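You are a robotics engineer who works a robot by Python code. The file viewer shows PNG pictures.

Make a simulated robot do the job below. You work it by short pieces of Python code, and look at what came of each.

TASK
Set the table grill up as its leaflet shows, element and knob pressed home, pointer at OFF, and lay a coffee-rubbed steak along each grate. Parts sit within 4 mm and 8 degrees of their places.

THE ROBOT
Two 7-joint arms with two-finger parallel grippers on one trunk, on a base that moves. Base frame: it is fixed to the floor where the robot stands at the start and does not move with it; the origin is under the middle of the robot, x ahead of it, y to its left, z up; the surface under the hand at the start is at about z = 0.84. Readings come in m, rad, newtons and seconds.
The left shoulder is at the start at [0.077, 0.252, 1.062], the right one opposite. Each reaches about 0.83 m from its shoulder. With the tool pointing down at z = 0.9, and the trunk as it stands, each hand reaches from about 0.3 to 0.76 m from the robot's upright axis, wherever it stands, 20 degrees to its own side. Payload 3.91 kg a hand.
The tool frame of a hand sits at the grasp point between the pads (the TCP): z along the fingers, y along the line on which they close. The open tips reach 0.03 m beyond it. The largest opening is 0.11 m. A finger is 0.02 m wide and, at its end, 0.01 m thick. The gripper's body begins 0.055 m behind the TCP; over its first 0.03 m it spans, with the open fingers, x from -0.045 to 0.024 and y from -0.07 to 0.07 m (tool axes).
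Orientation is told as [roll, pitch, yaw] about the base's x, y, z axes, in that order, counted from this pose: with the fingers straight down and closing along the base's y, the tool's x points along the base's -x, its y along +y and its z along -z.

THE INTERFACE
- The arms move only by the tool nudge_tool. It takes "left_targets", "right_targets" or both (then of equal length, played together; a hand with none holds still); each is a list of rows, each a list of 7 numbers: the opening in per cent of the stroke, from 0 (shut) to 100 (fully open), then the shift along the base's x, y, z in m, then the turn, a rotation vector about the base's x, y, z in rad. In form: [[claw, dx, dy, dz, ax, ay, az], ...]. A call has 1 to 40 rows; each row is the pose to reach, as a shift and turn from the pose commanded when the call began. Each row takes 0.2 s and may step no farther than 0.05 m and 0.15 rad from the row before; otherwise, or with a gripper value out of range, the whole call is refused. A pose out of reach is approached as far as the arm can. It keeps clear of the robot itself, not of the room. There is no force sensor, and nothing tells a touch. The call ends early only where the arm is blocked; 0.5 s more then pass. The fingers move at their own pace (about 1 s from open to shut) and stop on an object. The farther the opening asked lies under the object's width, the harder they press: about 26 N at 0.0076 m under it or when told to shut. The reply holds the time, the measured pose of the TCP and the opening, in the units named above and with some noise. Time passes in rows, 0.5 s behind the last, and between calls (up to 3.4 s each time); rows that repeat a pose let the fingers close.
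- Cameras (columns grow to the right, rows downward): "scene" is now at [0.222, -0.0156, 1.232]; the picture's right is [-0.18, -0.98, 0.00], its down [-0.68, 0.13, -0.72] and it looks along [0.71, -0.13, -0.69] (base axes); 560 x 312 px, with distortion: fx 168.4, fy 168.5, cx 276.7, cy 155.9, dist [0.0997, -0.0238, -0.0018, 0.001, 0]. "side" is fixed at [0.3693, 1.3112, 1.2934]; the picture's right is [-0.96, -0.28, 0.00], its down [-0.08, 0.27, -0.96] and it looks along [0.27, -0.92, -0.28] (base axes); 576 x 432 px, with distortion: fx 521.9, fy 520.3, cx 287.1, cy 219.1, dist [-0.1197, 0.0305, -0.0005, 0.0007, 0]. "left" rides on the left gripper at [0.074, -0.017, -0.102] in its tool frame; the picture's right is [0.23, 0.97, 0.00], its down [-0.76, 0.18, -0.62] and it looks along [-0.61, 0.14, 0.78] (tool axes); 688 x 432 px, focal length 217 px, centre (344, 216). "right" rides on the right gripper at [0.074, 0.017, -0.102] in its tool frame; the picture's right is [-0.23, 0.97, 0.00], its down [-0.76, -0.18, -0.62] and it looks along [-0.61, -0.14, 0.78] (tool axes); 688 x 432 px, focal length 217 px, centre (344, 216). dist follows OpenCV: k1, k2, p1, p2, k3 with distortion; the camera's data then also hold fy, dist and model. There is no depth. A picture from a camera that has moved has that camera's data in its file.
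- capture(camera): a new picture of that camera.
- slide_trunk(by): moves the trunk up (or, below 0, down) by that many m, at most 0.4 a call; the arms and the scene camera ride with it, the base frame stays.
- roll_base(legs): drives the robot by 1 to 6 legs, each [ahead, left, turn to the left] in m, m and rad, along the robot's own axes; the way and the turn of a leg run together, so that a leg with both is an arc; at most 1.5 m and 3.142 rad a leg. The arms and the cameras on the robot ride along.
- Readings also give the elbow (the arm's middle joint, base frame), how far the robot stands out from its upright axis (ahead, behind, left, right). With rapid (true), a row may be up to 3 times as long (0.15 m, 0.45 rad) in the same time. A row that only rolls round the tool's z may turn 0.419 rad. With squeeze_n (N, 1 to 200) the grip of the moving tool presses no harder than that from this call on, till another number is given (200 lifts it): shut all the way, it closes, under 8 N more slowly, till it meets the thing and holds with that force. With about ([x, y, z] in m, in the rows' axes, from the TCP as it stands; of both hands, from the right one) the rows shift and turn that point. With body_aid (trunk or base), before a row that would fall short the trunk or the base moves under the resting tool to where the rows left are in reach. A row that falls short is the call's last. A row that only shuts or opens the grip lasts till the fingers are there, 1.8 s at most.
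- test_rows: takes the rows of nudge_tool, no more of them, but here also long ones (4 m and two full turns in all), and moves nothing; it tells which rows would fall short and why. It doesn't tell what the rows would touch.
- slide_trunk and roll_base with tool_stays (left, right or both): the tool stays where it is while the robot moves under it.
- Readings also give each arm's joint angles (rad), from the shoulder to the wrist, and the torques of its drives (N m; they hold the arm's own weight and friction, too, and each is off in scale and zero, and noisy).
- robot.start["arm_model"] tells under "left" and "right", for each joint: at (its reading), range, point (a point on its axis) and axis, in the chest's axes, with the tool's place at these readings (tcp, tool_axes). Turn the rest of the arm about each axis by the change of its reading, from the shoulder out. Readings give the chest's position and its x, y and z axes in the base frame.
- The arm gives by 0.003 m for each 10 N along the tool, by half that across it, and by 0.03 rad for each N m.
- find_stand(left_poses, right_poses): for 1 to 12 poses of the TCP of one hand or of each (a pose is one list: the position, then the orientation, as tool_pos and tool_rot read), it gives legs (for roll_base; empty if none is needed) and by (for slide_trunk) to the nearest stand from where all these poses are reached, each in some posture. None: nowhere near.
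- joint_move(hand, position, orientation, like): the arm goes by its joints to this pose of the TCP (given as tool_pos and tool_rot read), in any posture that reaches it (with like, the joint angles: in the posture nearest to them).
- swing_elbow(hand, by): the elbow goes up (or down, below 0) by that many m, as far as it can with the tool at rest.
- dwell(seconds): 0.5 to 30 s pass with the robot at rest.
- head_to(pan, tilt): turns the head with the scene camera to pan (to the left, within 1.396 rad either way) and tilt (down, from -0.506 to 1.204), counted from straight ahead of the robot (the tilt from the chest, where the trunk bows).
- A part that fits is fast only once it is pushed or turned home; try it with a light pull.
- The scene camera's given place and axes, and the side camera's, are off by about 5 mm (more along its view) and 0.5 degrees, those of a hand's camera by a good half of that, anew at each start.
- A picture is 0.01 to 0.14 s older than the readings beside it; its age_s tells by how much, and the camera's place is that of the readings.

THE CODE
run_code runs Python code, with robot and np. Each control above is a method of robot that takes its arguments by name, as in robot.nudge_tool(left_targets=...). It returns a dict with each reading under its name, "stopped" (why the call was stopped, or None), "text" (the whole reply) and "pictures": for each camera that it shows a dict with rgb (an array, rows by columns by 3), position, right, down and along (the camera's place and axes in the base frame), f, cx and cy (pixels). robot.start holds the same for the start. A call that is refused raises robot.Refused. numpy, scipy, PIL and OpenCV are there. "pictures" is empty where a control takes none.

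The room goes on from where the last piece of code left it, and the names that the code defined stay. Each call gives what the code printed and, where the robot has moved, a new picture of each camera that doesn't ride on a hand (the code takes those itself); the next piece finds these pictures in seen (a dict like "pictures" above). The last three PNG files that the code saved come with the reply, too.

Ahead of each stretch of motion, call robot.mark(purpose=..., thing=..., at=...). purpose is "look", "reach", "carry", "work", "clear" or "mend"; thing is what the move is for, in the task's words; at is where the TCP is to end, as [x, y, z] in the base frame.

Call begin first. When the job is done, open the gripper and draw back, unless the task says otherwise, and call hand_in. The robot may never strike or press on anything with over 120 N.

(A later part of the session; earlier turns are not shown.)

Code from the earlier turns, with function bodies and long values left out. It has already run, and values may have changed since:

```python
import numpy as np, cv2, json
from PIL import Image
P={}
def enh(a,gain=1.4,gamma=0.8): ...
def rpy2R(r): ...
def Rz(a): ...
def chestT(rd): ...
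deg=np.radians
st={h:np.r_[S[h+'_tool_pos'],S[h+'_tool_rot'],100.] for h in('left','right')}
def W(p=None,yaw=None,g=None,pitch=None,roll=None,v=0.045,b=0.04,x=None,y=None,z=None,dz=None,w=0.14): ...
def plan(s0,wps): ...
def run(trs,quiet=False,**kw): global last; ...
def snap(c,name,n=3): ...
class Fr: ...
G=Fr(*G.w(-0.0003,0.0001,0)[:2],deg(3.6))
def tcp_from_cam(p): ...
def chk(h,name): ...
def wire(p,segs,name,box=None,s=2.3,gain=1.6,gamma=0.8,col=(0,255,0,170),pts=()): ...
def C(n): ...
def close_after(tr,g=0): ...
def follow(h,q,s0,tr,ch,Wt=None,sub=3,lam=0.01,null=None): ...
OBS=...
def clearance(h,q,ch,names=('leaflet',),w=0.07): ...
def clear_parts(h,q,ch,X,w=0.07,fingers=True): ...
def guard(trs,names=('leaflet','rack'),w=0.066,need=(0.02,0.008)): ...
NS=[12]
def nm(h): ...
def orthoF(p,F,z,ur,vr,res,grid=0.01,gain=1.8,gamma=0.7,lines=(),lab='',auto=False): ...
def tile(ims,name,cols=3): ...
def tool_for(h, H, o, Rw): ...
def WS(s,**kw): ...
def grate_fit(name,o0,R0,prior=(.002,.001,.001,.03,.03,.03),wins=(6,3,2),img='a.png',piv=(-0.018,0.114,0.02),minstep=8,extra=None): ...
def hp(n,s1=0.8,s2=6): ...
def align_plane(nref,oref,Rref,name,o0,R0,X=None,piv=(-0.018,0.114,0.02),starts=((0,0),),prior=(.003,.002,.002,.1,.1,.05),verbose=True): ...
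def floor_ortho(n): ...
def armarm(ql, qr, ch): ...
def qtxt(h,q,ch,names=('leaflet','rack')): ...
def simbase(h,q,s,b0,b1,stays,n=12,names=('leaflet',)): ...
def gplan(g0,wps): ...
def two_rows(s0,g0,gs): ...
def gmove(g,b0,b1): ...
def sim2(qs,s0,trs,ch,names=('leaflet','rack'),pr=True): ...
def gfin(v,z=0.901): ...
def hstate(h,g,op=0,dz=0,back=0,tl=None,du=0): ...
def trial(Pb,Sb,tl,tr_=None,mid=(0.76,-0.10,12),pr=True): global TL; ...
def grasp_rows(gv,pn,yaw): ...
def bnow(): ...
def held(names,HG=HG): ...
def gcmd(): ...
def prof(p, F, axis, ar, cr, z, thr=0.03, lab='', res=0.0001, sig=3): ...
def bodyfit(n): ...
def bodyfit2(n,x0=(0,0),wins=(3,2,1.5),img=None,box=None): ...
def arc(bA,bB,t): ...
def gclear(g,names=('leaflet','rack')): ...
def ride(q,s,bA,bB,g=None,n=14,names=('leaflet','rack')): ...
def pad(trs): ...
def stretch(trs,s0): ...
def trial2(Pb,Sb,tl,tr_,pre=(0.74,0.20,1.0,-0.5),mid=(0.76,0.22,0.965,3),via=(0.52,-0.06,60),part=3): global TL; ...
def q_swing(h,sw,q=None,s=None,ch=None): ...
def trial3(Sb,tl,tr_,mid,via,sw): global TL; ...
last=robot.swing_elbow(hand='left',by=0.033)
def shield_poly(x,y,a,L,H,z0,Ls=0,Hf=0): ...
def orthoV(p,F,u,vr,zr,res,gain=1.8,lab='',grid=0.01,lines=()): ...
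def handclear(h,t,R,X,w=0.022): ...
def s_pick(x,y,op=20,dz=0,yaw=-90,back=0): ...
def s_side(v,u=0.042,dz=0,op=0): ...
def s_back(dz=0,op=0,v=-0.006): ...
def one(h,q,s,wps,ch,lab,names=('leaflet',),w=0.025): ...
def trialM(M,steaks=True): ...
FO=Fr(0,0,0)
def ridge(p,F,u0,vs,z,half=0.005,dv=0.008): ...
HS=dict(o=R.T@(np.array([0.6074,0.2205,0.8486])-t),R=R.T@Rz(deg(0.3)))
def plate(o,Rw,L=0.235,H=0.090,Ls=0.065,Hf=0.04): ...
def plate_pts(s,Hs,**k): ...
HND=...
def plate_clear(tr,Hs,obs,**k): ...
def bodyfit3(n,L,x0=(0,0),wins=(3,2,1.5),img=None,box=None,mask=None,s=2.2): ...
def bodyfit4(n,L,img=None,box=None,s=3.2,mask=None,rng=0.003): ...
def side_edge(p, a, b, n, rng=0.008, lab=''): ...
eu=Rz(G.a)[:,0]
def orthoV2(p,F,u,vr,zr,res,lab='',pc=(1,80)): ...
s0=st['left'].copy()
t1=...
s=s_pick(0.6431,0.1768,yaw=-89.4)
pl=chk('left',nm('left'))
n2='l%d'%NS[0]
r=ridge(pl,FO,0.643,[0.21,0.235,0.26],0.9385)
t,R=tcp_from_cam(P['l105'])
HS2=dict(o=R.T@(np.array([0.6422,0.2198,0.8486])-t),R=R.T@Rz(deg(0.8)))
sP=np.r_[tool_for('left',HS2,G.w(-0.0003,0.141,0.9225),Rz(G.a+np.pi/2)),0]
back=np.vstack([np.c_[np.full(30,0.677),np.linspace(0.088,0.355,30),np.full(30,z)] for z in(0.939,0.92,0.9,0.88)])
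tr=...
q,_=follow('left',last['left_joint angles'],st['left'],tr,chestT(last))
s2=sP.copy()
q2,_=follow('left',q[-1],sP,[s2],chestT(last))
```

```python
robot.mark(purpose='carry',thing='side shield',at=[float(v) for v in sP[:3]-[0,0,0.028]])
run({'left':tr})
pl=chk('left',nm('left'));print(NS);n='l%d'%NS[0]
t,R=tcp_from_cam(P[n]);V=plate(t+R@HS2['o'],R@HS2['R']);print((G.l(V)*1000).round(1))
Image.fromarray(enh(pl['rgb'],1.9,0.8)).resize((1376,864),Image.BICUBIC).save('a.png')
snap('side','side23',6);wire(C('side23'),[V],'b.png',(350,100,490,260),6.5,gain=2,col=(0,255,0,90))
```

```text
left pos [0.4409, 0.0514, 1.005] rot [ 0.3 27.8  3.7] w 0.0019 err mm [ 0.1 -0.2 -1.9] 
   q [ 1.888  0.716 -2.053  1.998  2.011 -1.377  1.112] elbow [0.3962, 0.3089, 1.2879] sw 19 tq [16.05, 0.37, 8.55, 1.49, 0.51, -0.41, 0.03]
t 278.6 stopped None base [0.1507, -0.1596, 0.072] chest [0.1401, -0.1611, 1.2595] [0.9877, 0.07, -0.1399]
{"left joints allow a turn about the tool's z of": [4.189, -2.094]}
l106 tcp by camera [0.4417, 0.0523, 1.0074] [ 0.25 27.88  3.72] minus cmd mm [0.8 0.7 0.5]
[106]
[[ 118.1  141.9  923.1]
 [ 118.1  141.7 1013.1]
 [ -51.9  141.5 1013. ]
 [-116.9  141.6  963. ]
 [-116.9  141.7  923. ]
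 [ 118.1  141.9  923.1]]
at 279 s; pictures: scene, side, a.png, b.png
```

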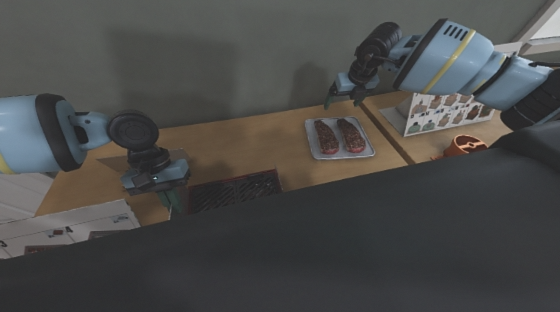

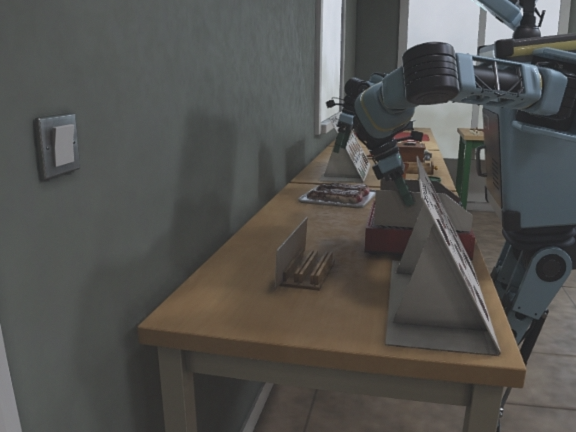

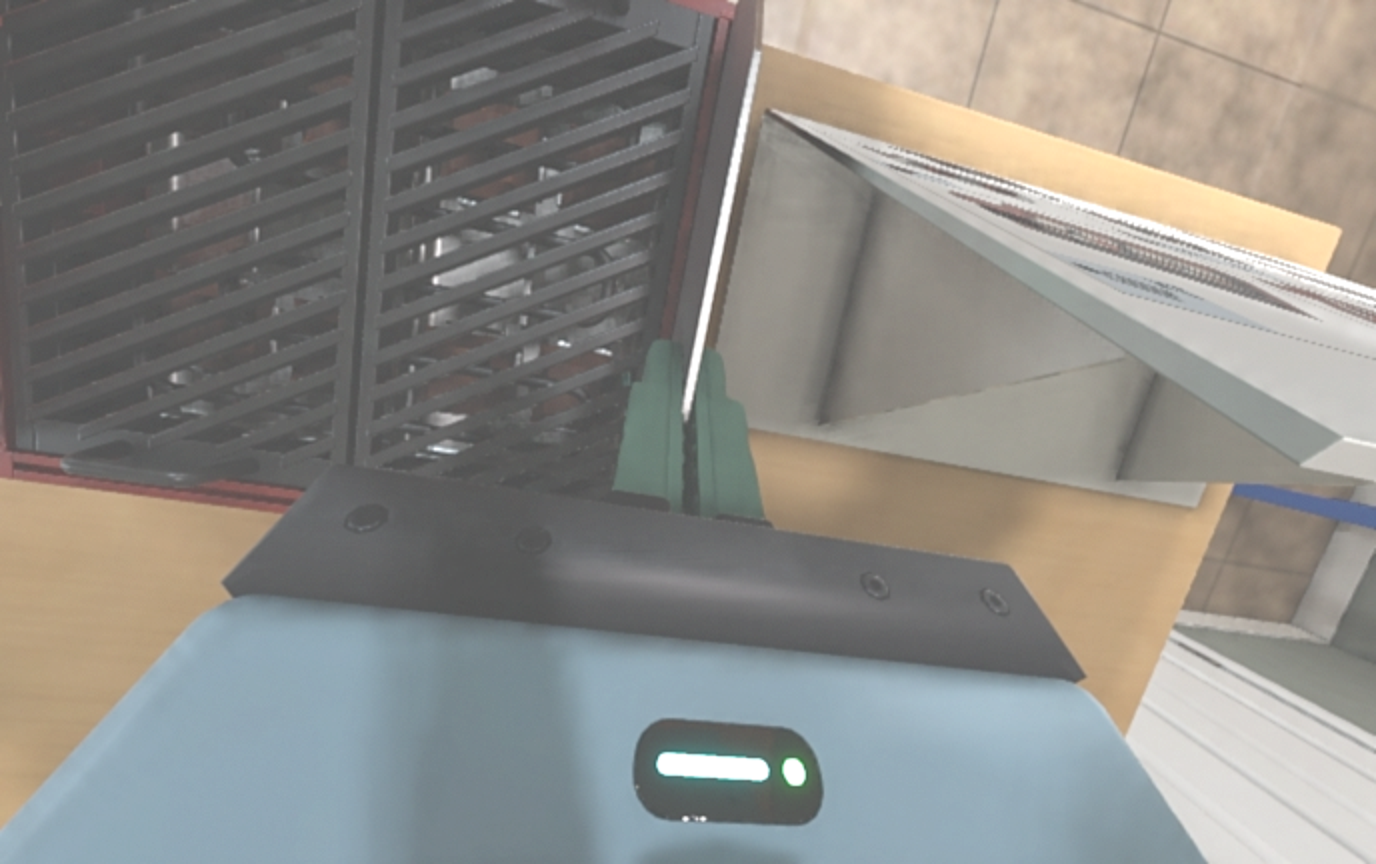

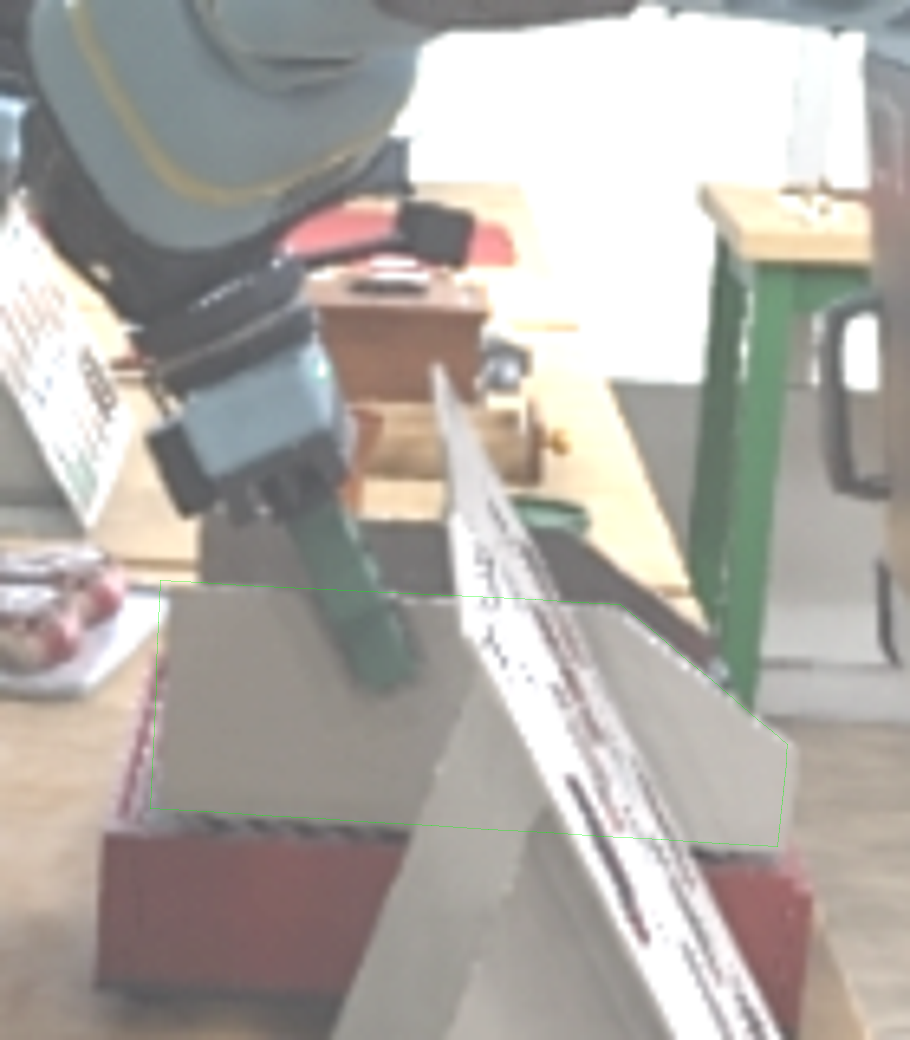

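```python
LC=[((u,-.125,.9145),(u,-.10,.9145)) for u in(.1217,.1264,.130,.1347)]+[((u,-.10,.9145),(u,-.01,.9145)) for u in(.130,.1347)]+[((-.118,.1345,.9145),(.02,.1345,.9145)),((.03,-.1345,.9145),(.115,-.1345,.9145)),((-.1222,.10,.9075),(-.1222,.13,.9075))]
F=bodyfit4('l106',LC,img='b.png',box=(0,0,400,280),s=3.4);p=C('l106');print('camera',(F.l(p['position'])*1000).round(1));print((F.l(V)*1000).round(1)[[0,2,4]])
for ar in((-0.11,-0.085),(-0.08,-0.055),(-0.05,-0.03),(-0.025,-0.005),(0,0.018)):
    print(ar);prof(p,F,'u',ar,(0.128,0.146),0.9145+F.dz,lab='rim plane',thr=.04,sig=2);prof(p,F,'u',ar,(0.136,0.145),0.923,lab='plate bottom plane',thr=.04,sig=2)
r=[prof(p,F,'u',ar,(0.137,0.146),1.013,lab='top plane',thr=.1,sig=2) for ar in((-0.048,-0.03),(-0.02,0.0),(0.005,0.025))]
prof(p,F,'v',(0.1405,0.142),(-0.06,-0.045),1.013,lab='slope start',thr=.1)
tile([orthoF(p,F,z,(-0.14,0.045),(0.12,0.165),0.00016,grid=0.005,gain=2.6,lab=str(z)) for z in(0.9145+F.dz,0.923)],'a.png',3)
ps=C('side23');side_edge(ps,G.w(.1175,.142,0.985),G.w(.1175,.142,1.005),eu,lab='plate back (117.5) up');side_edge(ps,G.w(.1175,.142,0.93),G.w(.1175,.142,0.975),eu,lab='plate back (117.5) low');side_edge(ps,G.w(-.1175,.142,0.928),G.w(-.1175,.142,0.958),eu,lab='plate front (-117.5)')
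side_edge(ps,G.w(.1347,.1473,0.86),G.w(.1347,.1473,0.91),eu,lab='body back-left corner');side_edge(ps,G.w(-.1302,.1473,0.86),G.w(-.1302,.1473,0.90),eu,lab='body front-left corner')
orthoV(ps,Fr(G.x,G.y,G.a+np.pi/2),0.143,(-0.16,0.15),(0.85,1.03),0.00022,gain=2.0).save('c.png')
```

```text
l106 [('0.384', [0.2, 0.9, 4.9], np.float64(0.06)), ('0.384', [0.2, 0.9, 4.9], np.float64(0.05)), ('0.384', [0.4, 1.2, 3.6], np.float64(0.29))]
camera [  25.4  124.8 1133.2]
[[ 118.1  140.9  923.1]
 [ -52.   140.7 1013. ]
 [-116.9  140.9  923. ]]
(-0.11, -0.085)
   rim plane 128.9(+0.04) 132.5(-0.40) 134.3(+0.27) 136.2(-0.06) 138.9(-0.21) 140.4(+0.28)
   plate bottom plane 138.6(-0.25) 140.1(+0.29)
(-0.08, -0.055)
   rim plane 132.5(-0.09) 134.2(+0.12) 138.9(-0.10) 140.4(+0.22)
   plate bottom plane 138.7(-0.11) 140.1(+0.23)
(-0.05, -0.03)
   rim plane 134.3(+0.13) 139.0(-0.12) 140.4(+0.23)
   plate bottom plane 138.7(-0.11) 140.1(+0.23)
(-0.025, -0.005)
   rim plane 132.5(-0.06) 134.2(+0.12) 139.0(-0.07) 140.4(+0.21)
   plate bottom plane 138.8(-0.07) 140.2(+0.22)
(0, 0.018)
   rim plane 134.4(+0.10) 139.0(-0.06) 140.4(+0.23)
   plate bottom plane 138.7(-0.06) 140.1(+0.23)
   top plane 138.9(-0.17) 139.9(+1.84) 142.1(-1.23)
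   top plane 138.8(-0.31) 139.7(+2.38) 142.4(-2.33) 143.3(+0.20) 144.4(-0.13) 145.6(+0.68)
   top plane 138.8(-0.29) 139.8(+2.27) 142.4(-2.23) 143.4(+0.22) 145.6(+0.46)
   slope start -55.9(-0.13) -52.8(-0.33) -51.0(+0.83) -49.4(+0.13)
  plate back (117.5) up  -0.6 mm (strength 0.113)
  plate back (117.5) low +6.1 mm (strength 0.019)
  plate front (-117.5)   -3.4 mm (strength 0.026)
  body back-left corner  +1.6 mm (strength 0.047)
  body front-left corner -1.2 mm (strength 0.029)
at 279 s; pictures: b.png, a.png, c.png
```

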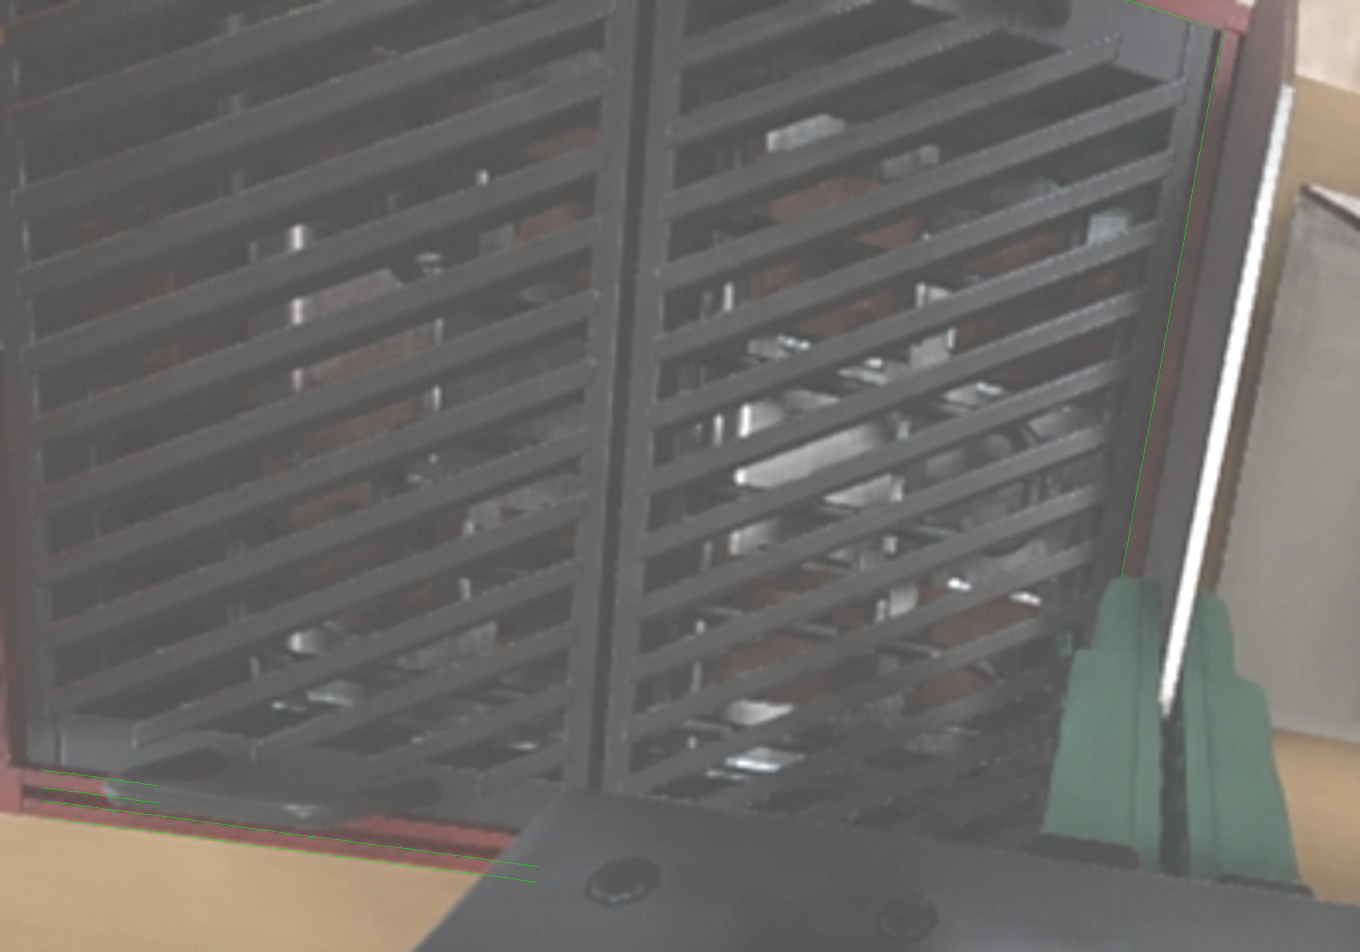

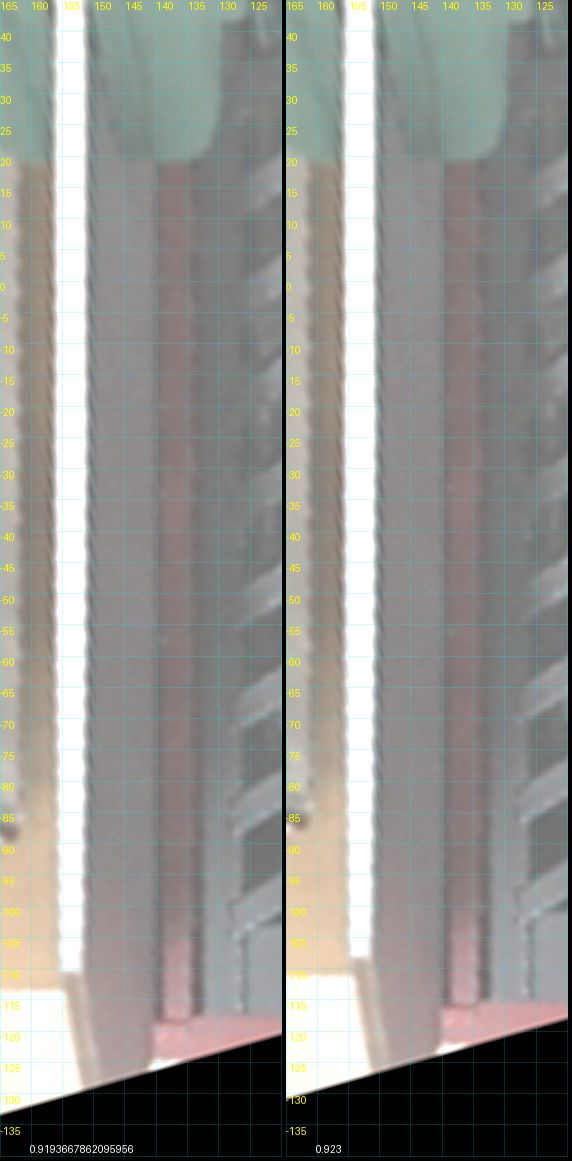

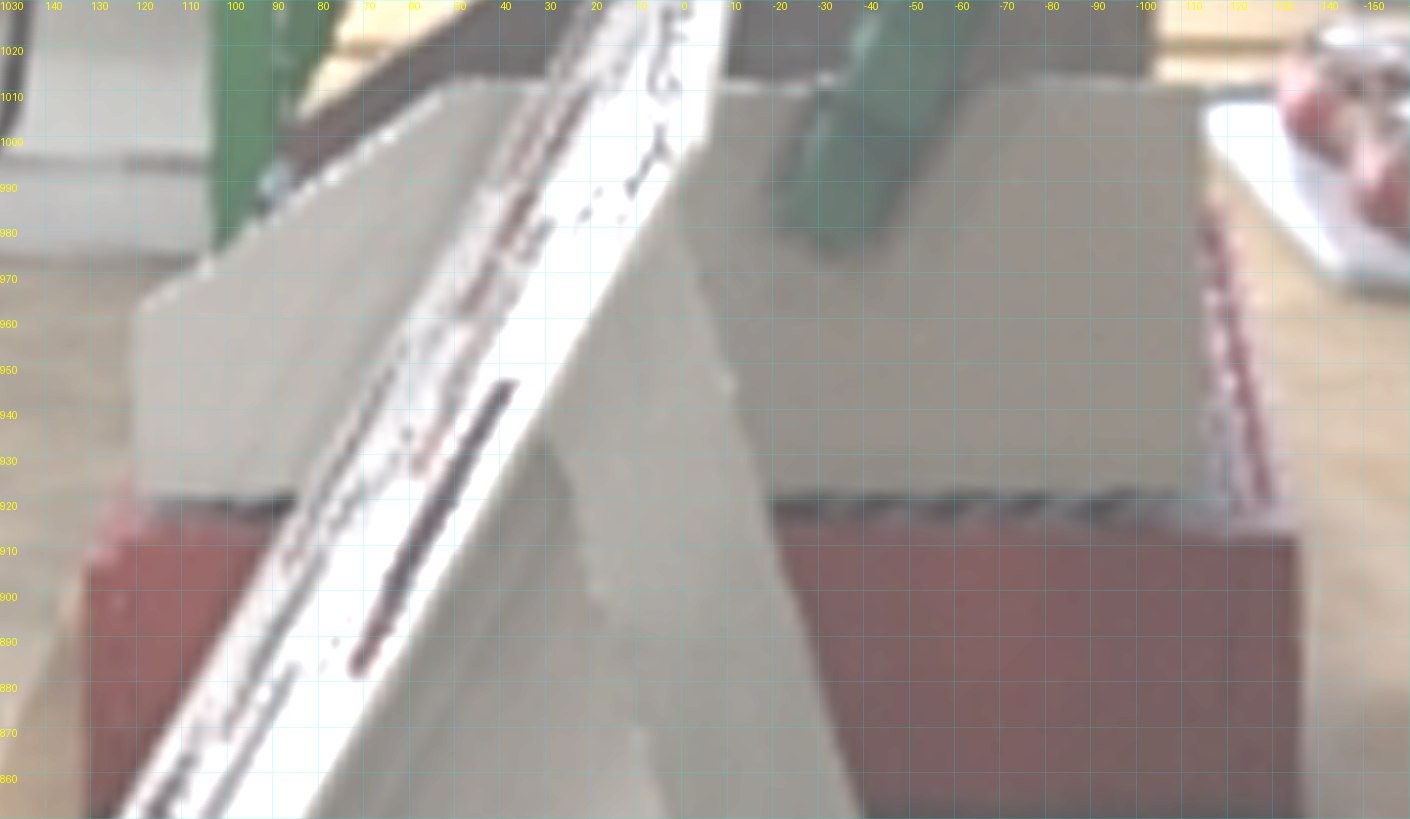

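```python
d=Rz(G.a)@np.array([0.0018,-0.0003,0]);p0=st['left'][:3].copy();run({'left':plan(st['left'],[W(p0+d+[0,0,-0.003],v=0.004,b=0.001),W(p0+d+[0,0,-0.012],v=0.005)])})
pl=chk('left',nm('left'));print(NS);snap('side','side24',6)
tile([Image.fromarray(enh(P[n]['rgb'],2.4,0.8)).crop((320,0,420,220)).resize((500,1100),Image.BICUBIC) for n in('l106','l107')],'a.png',2)
orthoV(C('side24'),Fr(G.x,G.y,G.a+np.pi/2),0.143,(-0.16,0.15),(0.85,1.03),0.00022,gain=2.0).save('b.png')
```

```text
left pos [0.4427, 0.0523, 0.9953] rot [ 0.2 27.9  3.7] w 0.0019 err mm [0.1 0.9 0.4] 
   q [ 1.864  0.707 -2.058  1.979  1.991 -1.365  1.101] elbow [0.3972, 0.3093, 1.2866] sw 19 tq [16.7, 0.7, 8.23, 2.22, 0.49, -0.4, 0.06]
t 279.9 stopped None base [0.1507, -0.1596, 0.072] chest [0.1402, -0.1612, 1.2595] [0.9877, 0.07, -0.1399]
{"left joints allow a turn about the tool's z of": [4.189, -2.094]}
l107 tcp by camera [0.4418, 0.0524, 0.9948] [ 0.19 27.82  3.6 ] minus cmd mm [-0.8  1.  -0.1]
[107]
at 280 s; pictures: scene, side, a.png, b.png
```

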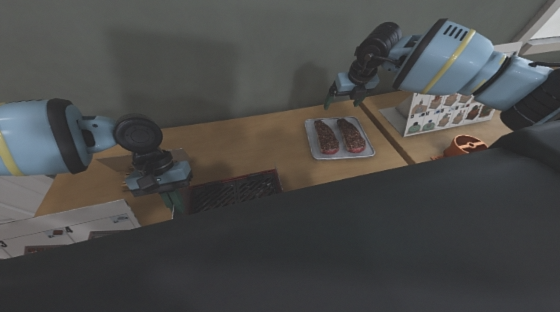

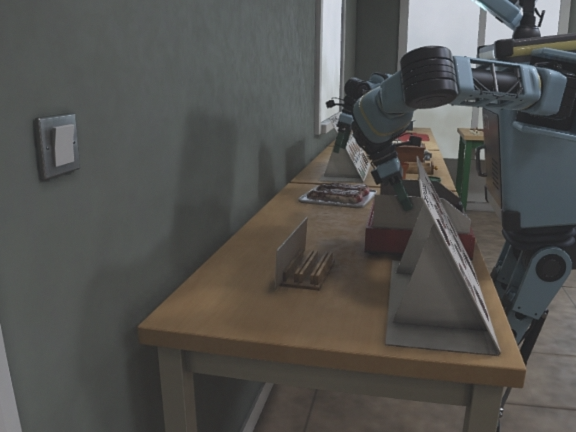

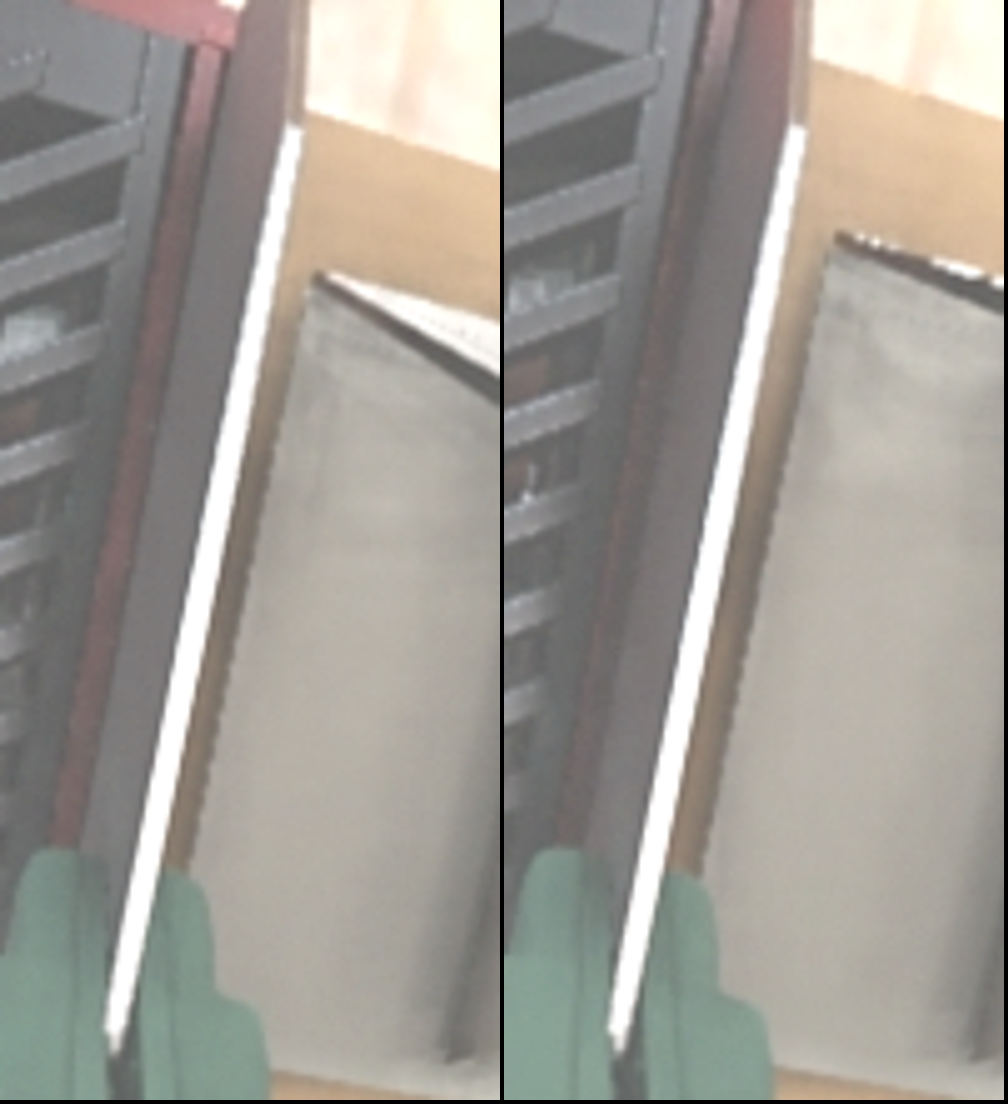

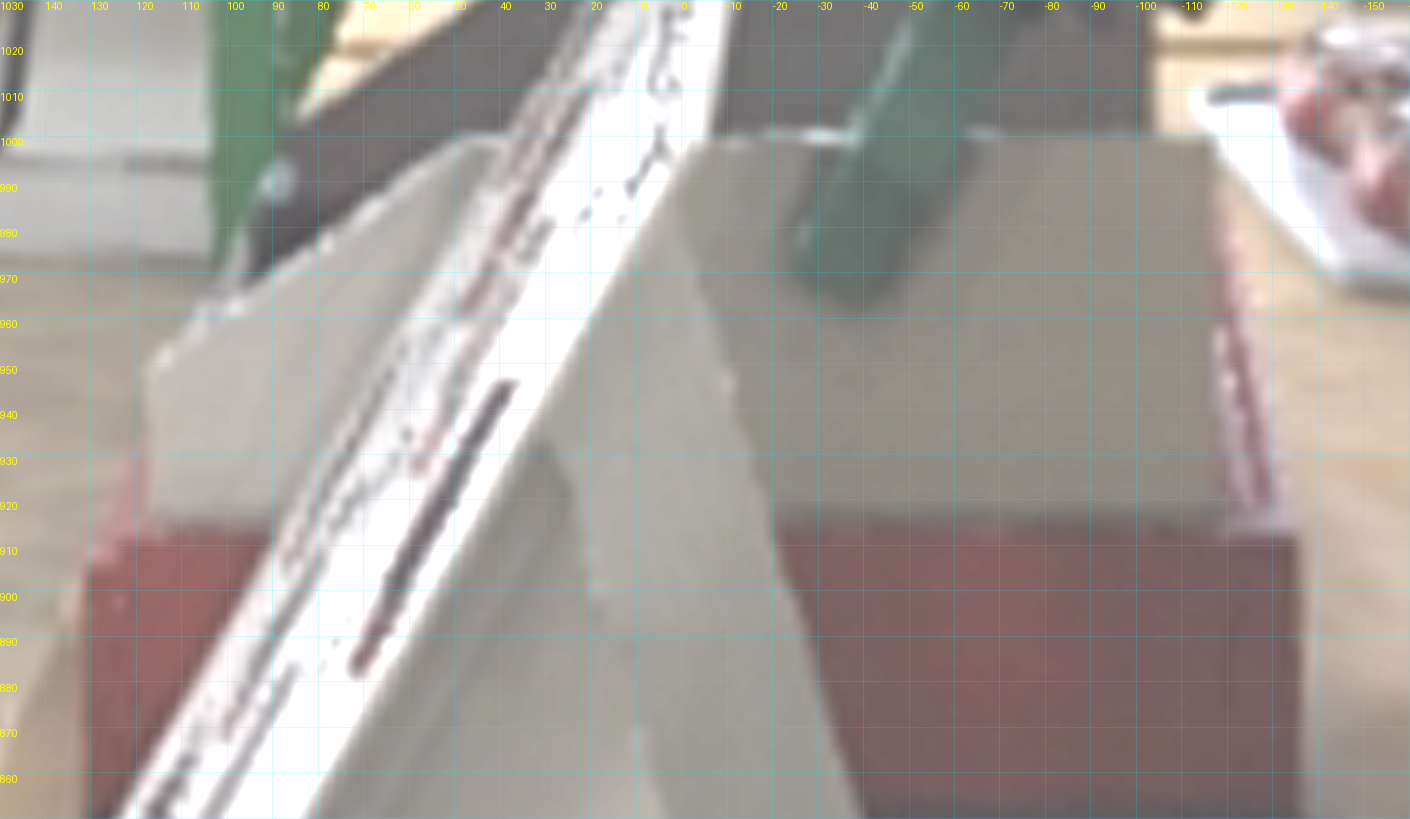

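```python
s=st['left'].copy();s[2]-=0.016;run({'left':plan(st['left'],[WS(s,v=0.006)])})
pl=chk('left',nm('left'));print(NS);snap('side','side25',6)
tile([Image.fromarray(enh(P[n]['rgb'],2.4,0.8)).crop((320,0,420,220)).resize((400,880),Image.BICUBIC) for n in('l107','l108')],'a.png',2)
orthoV(C('side25'),Fr(G.x,G.y,G.a+np.pi/2),0.143,(-0.16,0.15),(0.85,1.03),0.00022,gain=2.0).save('b.png')
```

```text
left pos [0.4434, 0.0513, 0.9794] rot [ 0.3 28.   3.8] w 0.0019 err mm [ 0.8 -0.1  0.5] 
   q [ 1.834  0.696 -2.066  1.962  1.97  -1.349  1.098] elbow [0.398, 0.3045, 1.2776] sw 19 tq [14.15, 0.47, 6.9, 0.9, -0.16, -0.01, -0.04]
t 281.0 stopped None base [0.1507, -0.1595, 0.072] chest [0.1397, -0.1613, 1.2596] [0.9878, 0.0701, -0.139]
{"left joints allow a turn about the tool's z of": [4.189, -2.094]}
l108 tcp by camera [0.4431, 0.0516, 0.9815] [ 0.34 27.99  3.68] minus cmd mm [0.5 0.2 2.6]
[108]
at 281 s; pictures: scene, side, a.png, b.png
```

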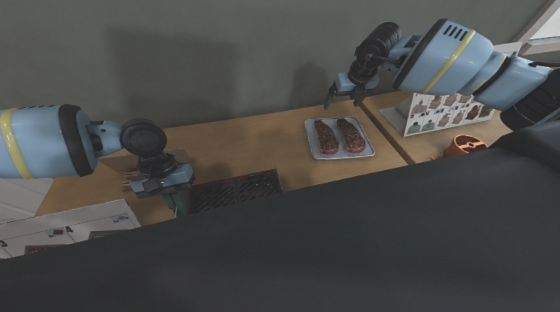

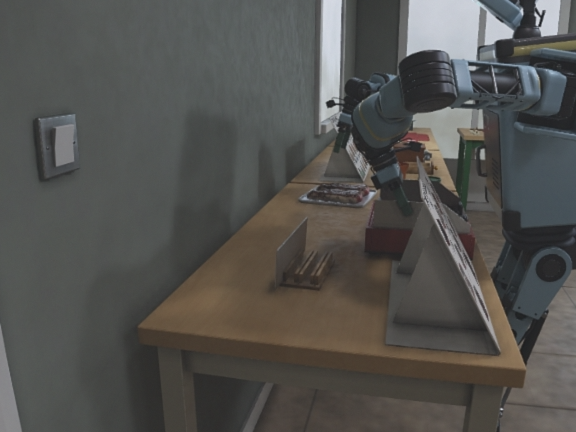

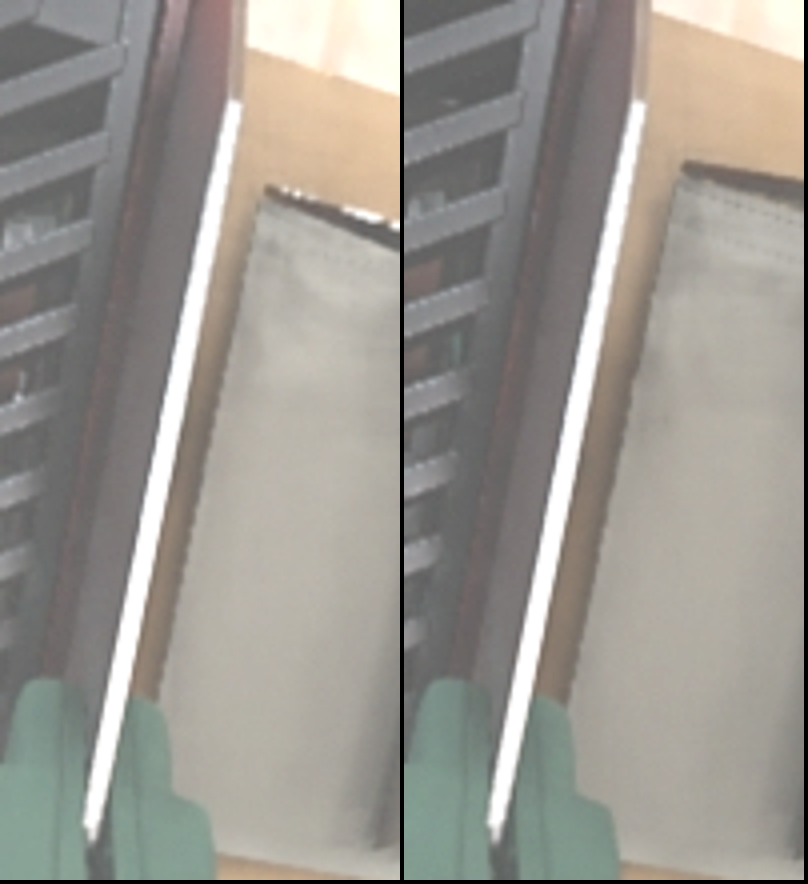

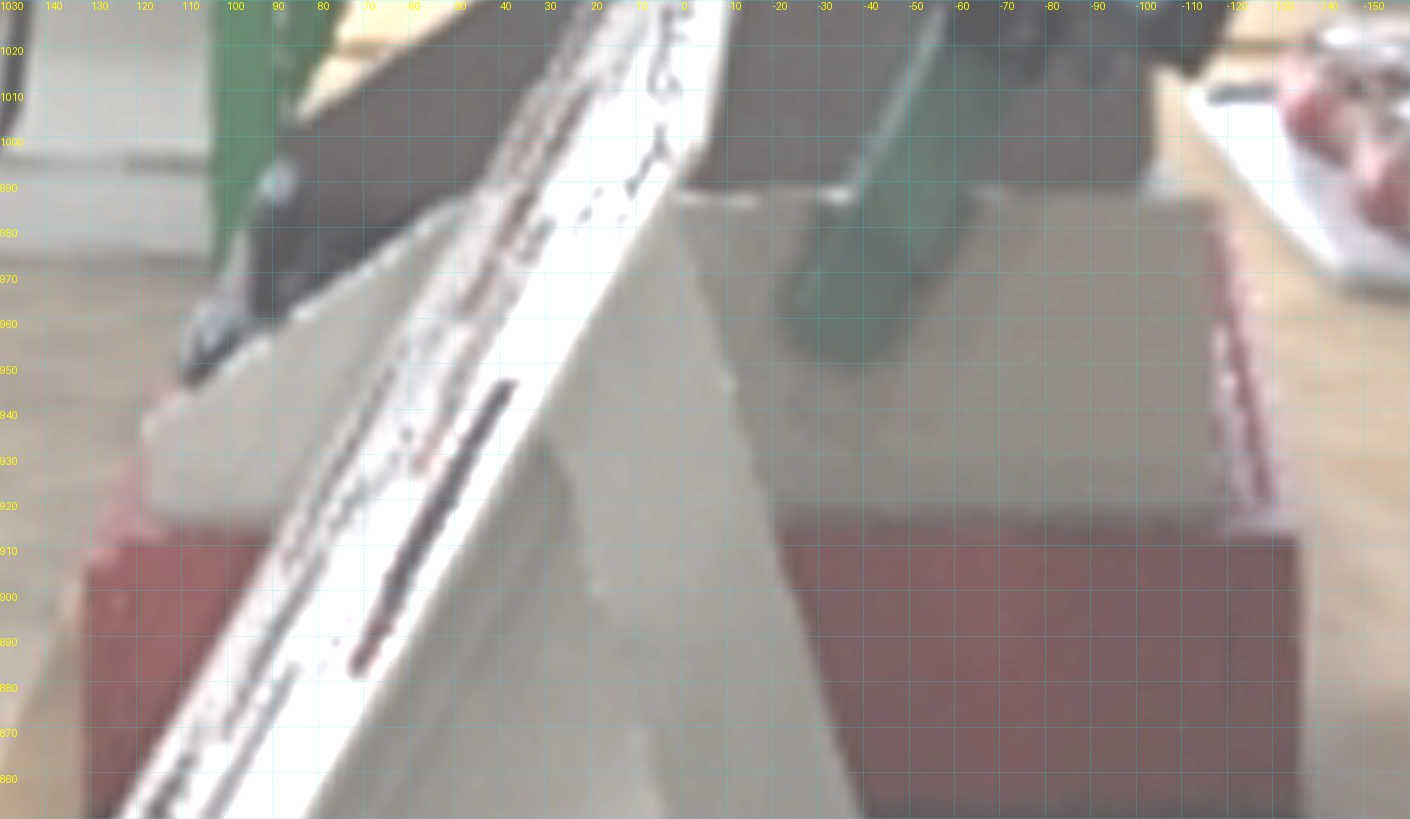

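```python
s0=st['left'].copy();s0[6]=20;s0[2]+=0.0012;s=s_pick(0.677,0.258,back=0.05,yaw=-89.4);zt=rpy2R(s0[3:6])[:,2]
t1=plan(s0,[W(s0[:3]-zt*0.065,v=0.028,b=0.02),W([0.56,0.10,1.045],yaw=deg(-30),b=0.04),WS(s_pick(0.677,0.258,back=0.09,yaw=-88),b=0.03,w=0.14),WS(s,v=0.03)]);tr=np.vstack([s0,t1]);guard({'left':tr},w=0.022);print(np.c_[tr[:7,:3],np.degrees(tr[:7,5])])
robot.mark(purpose='reach',thing='back shield',at=[0.677,0.258,0.933]);run({'left':tr})
pl=chk('left',nm('left'));print(NS);snap('side','side26',6);n='l%d'%NS[0]
r=ridge(pl,FO,0.676,[0.27,0.30,0.32,0.34],0.9385);print((r[:,1]*1000).round(1),'w',r[:,2].round(1))
for ar in((0.225,0.25),(0.27,0.295)): prof(pl,FO,'v',ar,(0.662,0.685),0.87,lab='slot wall',thr=.03)
tile([orthoF(pl,FO,z,(0.64,0.71),(0.19,0.40),0.00017,gain=1.9,lab=str(z)) for z in(0.9385,0.87)],'a.png',1)
```

```text
plan left 17 rows, end sw 27 j6 0.28 err 0  | leaflet 28 cam at [0.44 0.05 0.98] | rack 11 finger at [0.68 0.23 0.98]
[[  0.443   0.051   0.98    3.619]
 [  0.45    0.052   0.993   3.619]
 [  0.462   0.053   1.017   3.619]
 [  0.482   0.059   1.037  -0.238]
 [  0.503   0.069   1.04   -7.914]
 [  0.523   0.08    1.042 -15.59 ]
 [  0.542   0.091   1.043 -23.267]]
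left pos [0.677, 0.2347, 0.9749] rot [  0.   28.1 -89.8] w 0.0223 err mm [-0.2  0.2 -2.2] 
   q [ 1.81   0.56  -2.131  1.269  1.408 -1.412 -0.885] elbow [0.424, 0.2672, 1.2734] sw 27 tq [21.35, -0.04, 6.92, -0.37, -0.41, -0.37, 0.13]
t 284.8 stopped None base [0.1506, -0.1596, 0.072] chest [0.1396, -0.1604, 1.259] [0.988, 0.07, -0.1373]
{"left joints allow a turn about the tool's z of": [2.094, -3.84]}
l109 tcp by camera [0.6766, 0.2339, 0.9768] [ -0.21  28.07 -89.81] minus cmd mm [-0.7 -0.7 -0.3]
[109]
[673.4 673.  672.7 672.4] w [2.  1.7 1.5 1.2]
   slot wall 662.5(+0.06) 667.5(-0.08) 674.7(-0.09) 676.6(+0.42) 680.6(-0.44) 682.9(+0.04)
   slot wall 667.1(-0.06) 668.7(+0.22) 670.3(-0.05) 674.5(-0.31) 676.3(+1.00) 680.4(-1.10) 682.3(+0.16)
at 285 s; pictures: scene, side, a.png
```

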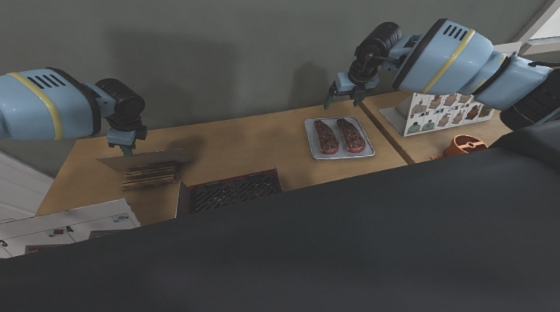

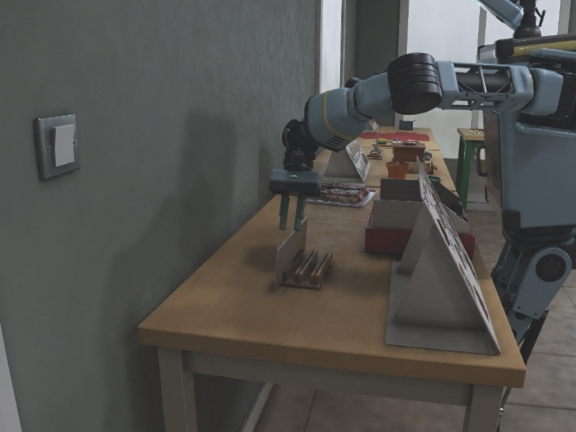

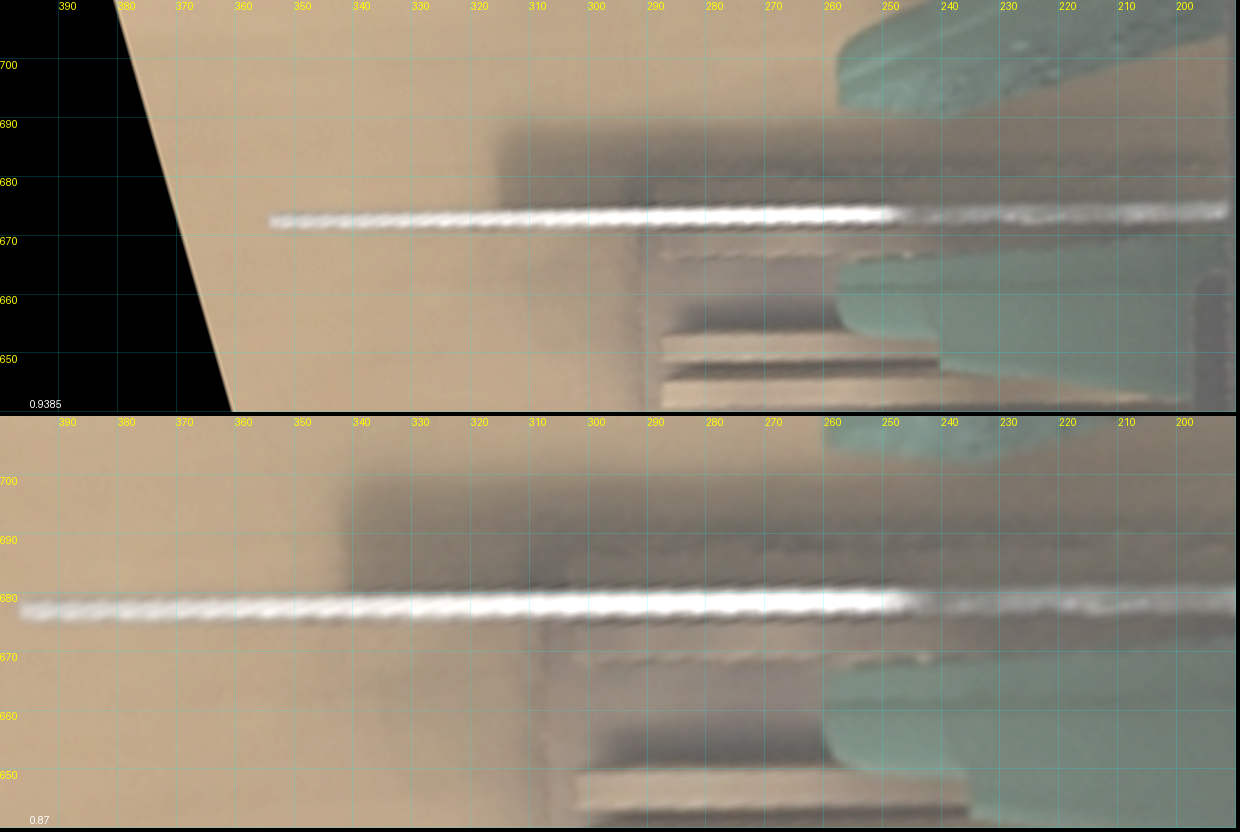

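```python
s=s_pick(0.6764,0.260,yaw=-89.05);s[2]+=0.0;tr=close_after(plan(st['left'],[WS(s,v=0.022)]));run({'left':tr})
pl=chk('left',nm('left'));print(NS);n3='l%d'%NS[0];t,R=tcp_from_cam(P[n3])
r=ridge(pl,FO,0.675,[0.29,0.315,0.34],0.9385);print((r[:,1]*1000).round(1),'w',r[:,2].round(1))
prof(pl,FO,'u',(r[-1,1]-0.0007,r[-1,1]+0.0003),(0.345,0.365),0.9385,lab='end',thr=.1);prof(C('l109'),FO,'u',(0.6717,0.6727),(0.345,0.365),0.9385,lab='end l109',thr=.1)
tile([orthoF(C(n),FO,z,(0.63,0.70),(0.07,0.38),0.00022,gain=1.7,lab='%s %s'%(n,z)) for n,z in(('l81',0.9405),('r82',0.940),('l2',0.939))],'a.png',1)
```

```text
left pos [0.676, 0.2598, 0.9333] rot [  0.   27.8 -89.2] w 0.0024 err mm [-0.4 -0.2  0.3] 
   q [ 1.719  0.571 -2.133  1.187  1.372 -1.333 -0.911] elbow [0.4233, 0.269, 1.2426] sw 28 tq [21.07, 0.87, 6.59, -0.79, -0.28, -0.5, 0.07]
t 286.5 stopped None base [0.1507, -0.1596, 0.072] chest [0.1398, -0.1605, 1.259] [0.988, 0.07, -0.1374]
{"left joints allow a turn about the tool's z of": [2.094, -4.014]}
l110 tcp by camera [0.675, 0.2596, 0.9344] [ -0.09  27.95 -89.22] minus cmd mm [-1.4 -0.4  1.4]
[110]
[674.7 674.2 673.8] w [2. 2. 2.]
   end 346.1(-0.12) 347.3(+0.10) 352.9(-0.10) 355.4(-0.47)
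   end l109 348.8(-0.10) 354.2(-0.40)
at 287 s; pictures: scene, side, a.png
```

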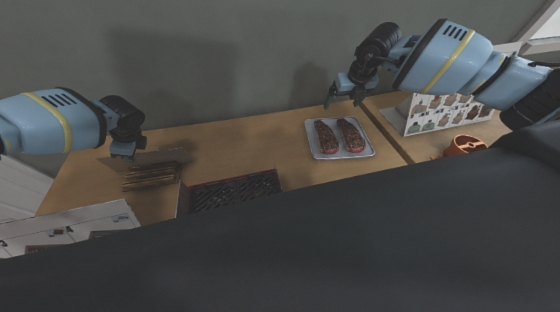

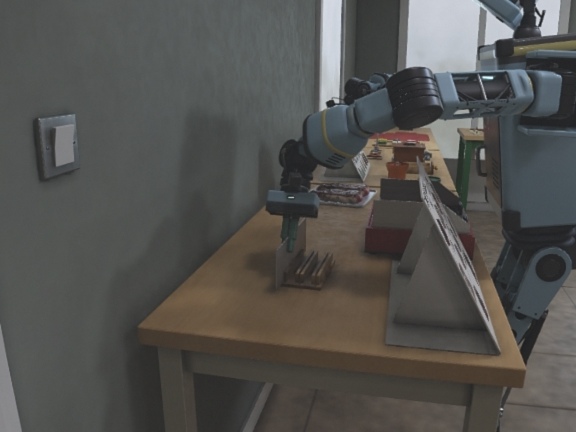

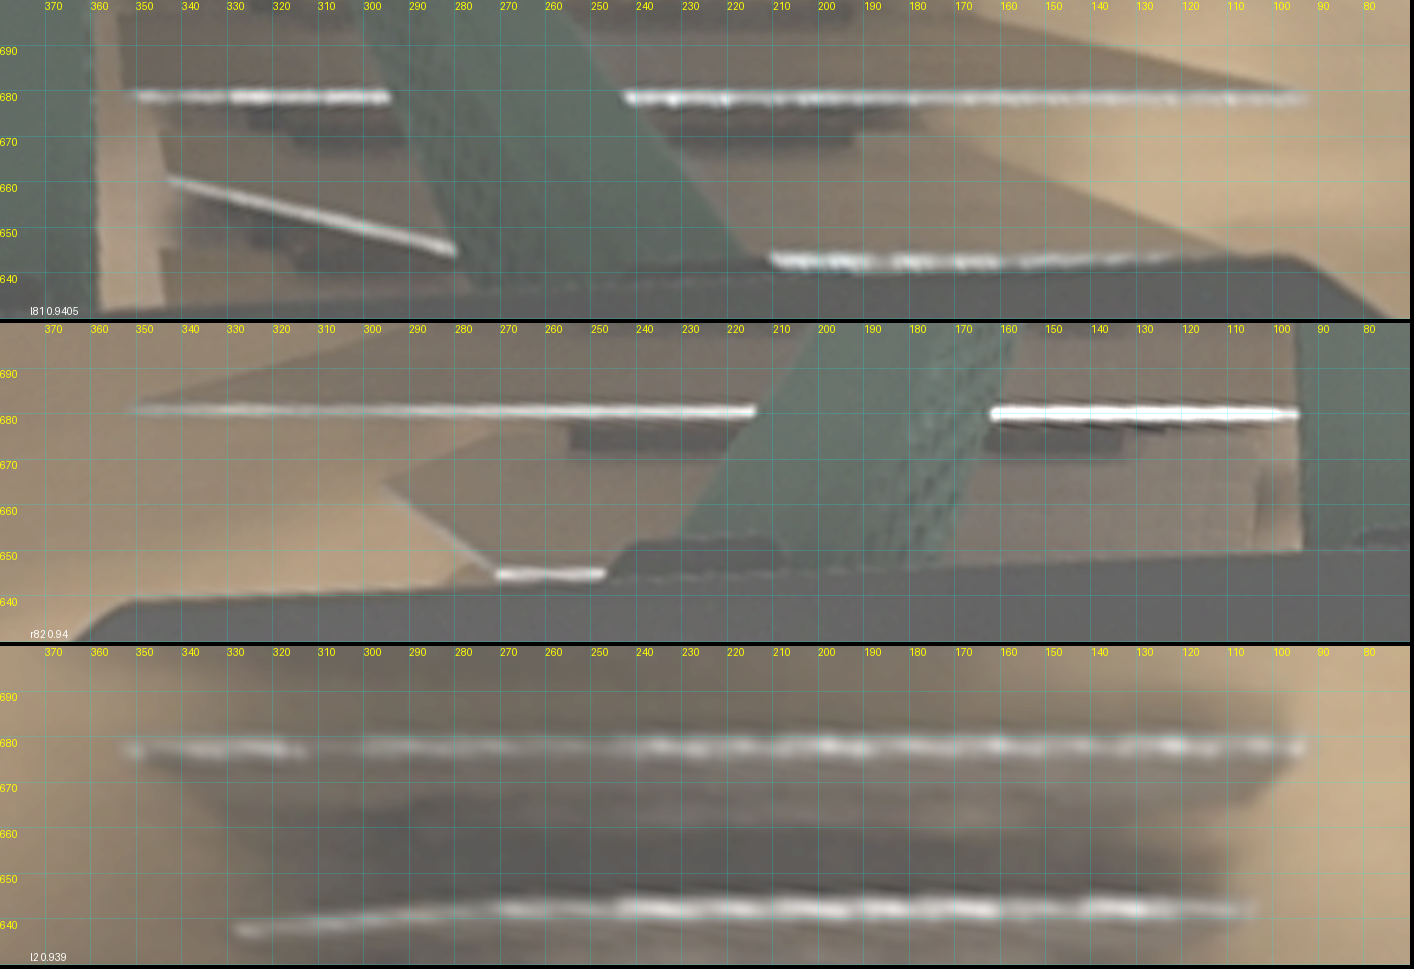

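```python
t,R=tcp_from_cam(P['l110']);HS3=dict(o=R.T@(np.array([0.6756,0.2245,0.8495])-t),R=R.T@Rz(deg(0.9)));KB=dict(L=0.2605,Ls=0)
sP=np.r_[tool_for('left',HS3,G.w(0.1282,0,0.9235),Rz(G.a)),0];print(sP,np.degrees(sP[3:6]))
sides=np.vstack([np.linspace(a,b,25) for v in(-.141,.141) for V_ in [plate(G.w(0,v,0.896),Rz(G.a+np.pi/2))] for a,b in zip(V_[:-1],V_[1:])]);OBS['sides']=sides
tr=plan(st['left'],[W(dz=0.045,v=0.02,b=0.012),W([0.655,0.19,1.02],b=0.03),W([sP[0]+0.055,sP[1]+0.012,1.02],yaw=sP[5],b=0.035),W([sP[0]+0.008,sP[1]+0.0005,1.014],v=0.025,b=0.004),WS(sP,v=0.012)])
guard({'left':tr},names=('leaflet','sides'),w=0.004,need=(0.02,0.02));plate_clear(tr,HS3,{'sides':sides,'handles':HND,'rim':OBS['rim']},**KB)
robot.mark(purpose='carry',thing='back shield',at=[float(v) for v in sP[:3]-[0,0,0.028]])
run({'left':tr})
pl=chk('left',nm('left'));print(NS);n='l%d'%NS[0]
t,R=tcp_from_cam(P[n]);V=plate(t+R@HS3['o'],R@HS3['R'],**KB);print((G.l(V)*1000).round(1))
Image.fromarray(enh(pl['rgb'],1.9,0.8)).resize((1376,864),Image.BICUBIC).save('a.png')
snap('side','side27',6);snap('scene','s10',6);wire(C('s10'),[V],'b.png',(150,110,330,230),7,gain=2,col=(0,255,0,90))
```

```text
[ 0.532 -0.049  1.008 -0.001  0.488 -1.51   0.   ] [ -0.085  27.954 -86.518]
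  plan left 13 rows, end sw 20 j6 0.32 err 0  | leaflet 78 elbow at [0.68 0.26 0.94] | sides 85 hand at [0.62 0.08 1.02]
  plate to sides [169, 169, 162, 149, 137, 123, 109, 95, 80, 59, 36, 18, 15]
  plate to handles [187, 187, 176, 154, 137, 124, 111, 96, 82, 63, 39, 22, 21]
  plate to rim [152, 152, 145, 132, 121, 108, 94, 80, 66, 46, 25, 13, 9]
left pos [0.5315, -0.0493, 1.0091] rot [  0.3  28.  -86.4] w 0.0018 err mm [-0.4 -0.6  0.7] 
   q [ 1.848  0.159 -1.976  1.716  1.628 -1.662 -0.061] elbow [0.4701, 0.1382, 1.2912] sw 21 tq [18.58, 1.02, 8.06, 0.18, -0.01, -0.66, 0.08]
t 289.6 stopped None base [0.1507, -0.1596, 0.072] chest [0.1394, -0.1605, 1.2593] [0.9883, 0.07, -0.1355]
{"left joints allow a turn about the tool's z of": [2.793, -3.142]}
l111 tcp by camera [0.5309, -0.0496, 1.0087] [  0.05  27.92 -86.37] minus cmd mm [-1.  -0.8  0.2]
[111]
[[ 127.6 -131.1  923.8]
 [ 127.4 -131.  1013.8]
 [ 127.   129.5 1013.7]
 [ 127.2  129.4  923.7]
 [ 127.6 -131.1  923.8]]
at 290 s; pictures: scene, side, a.png, b.png
```

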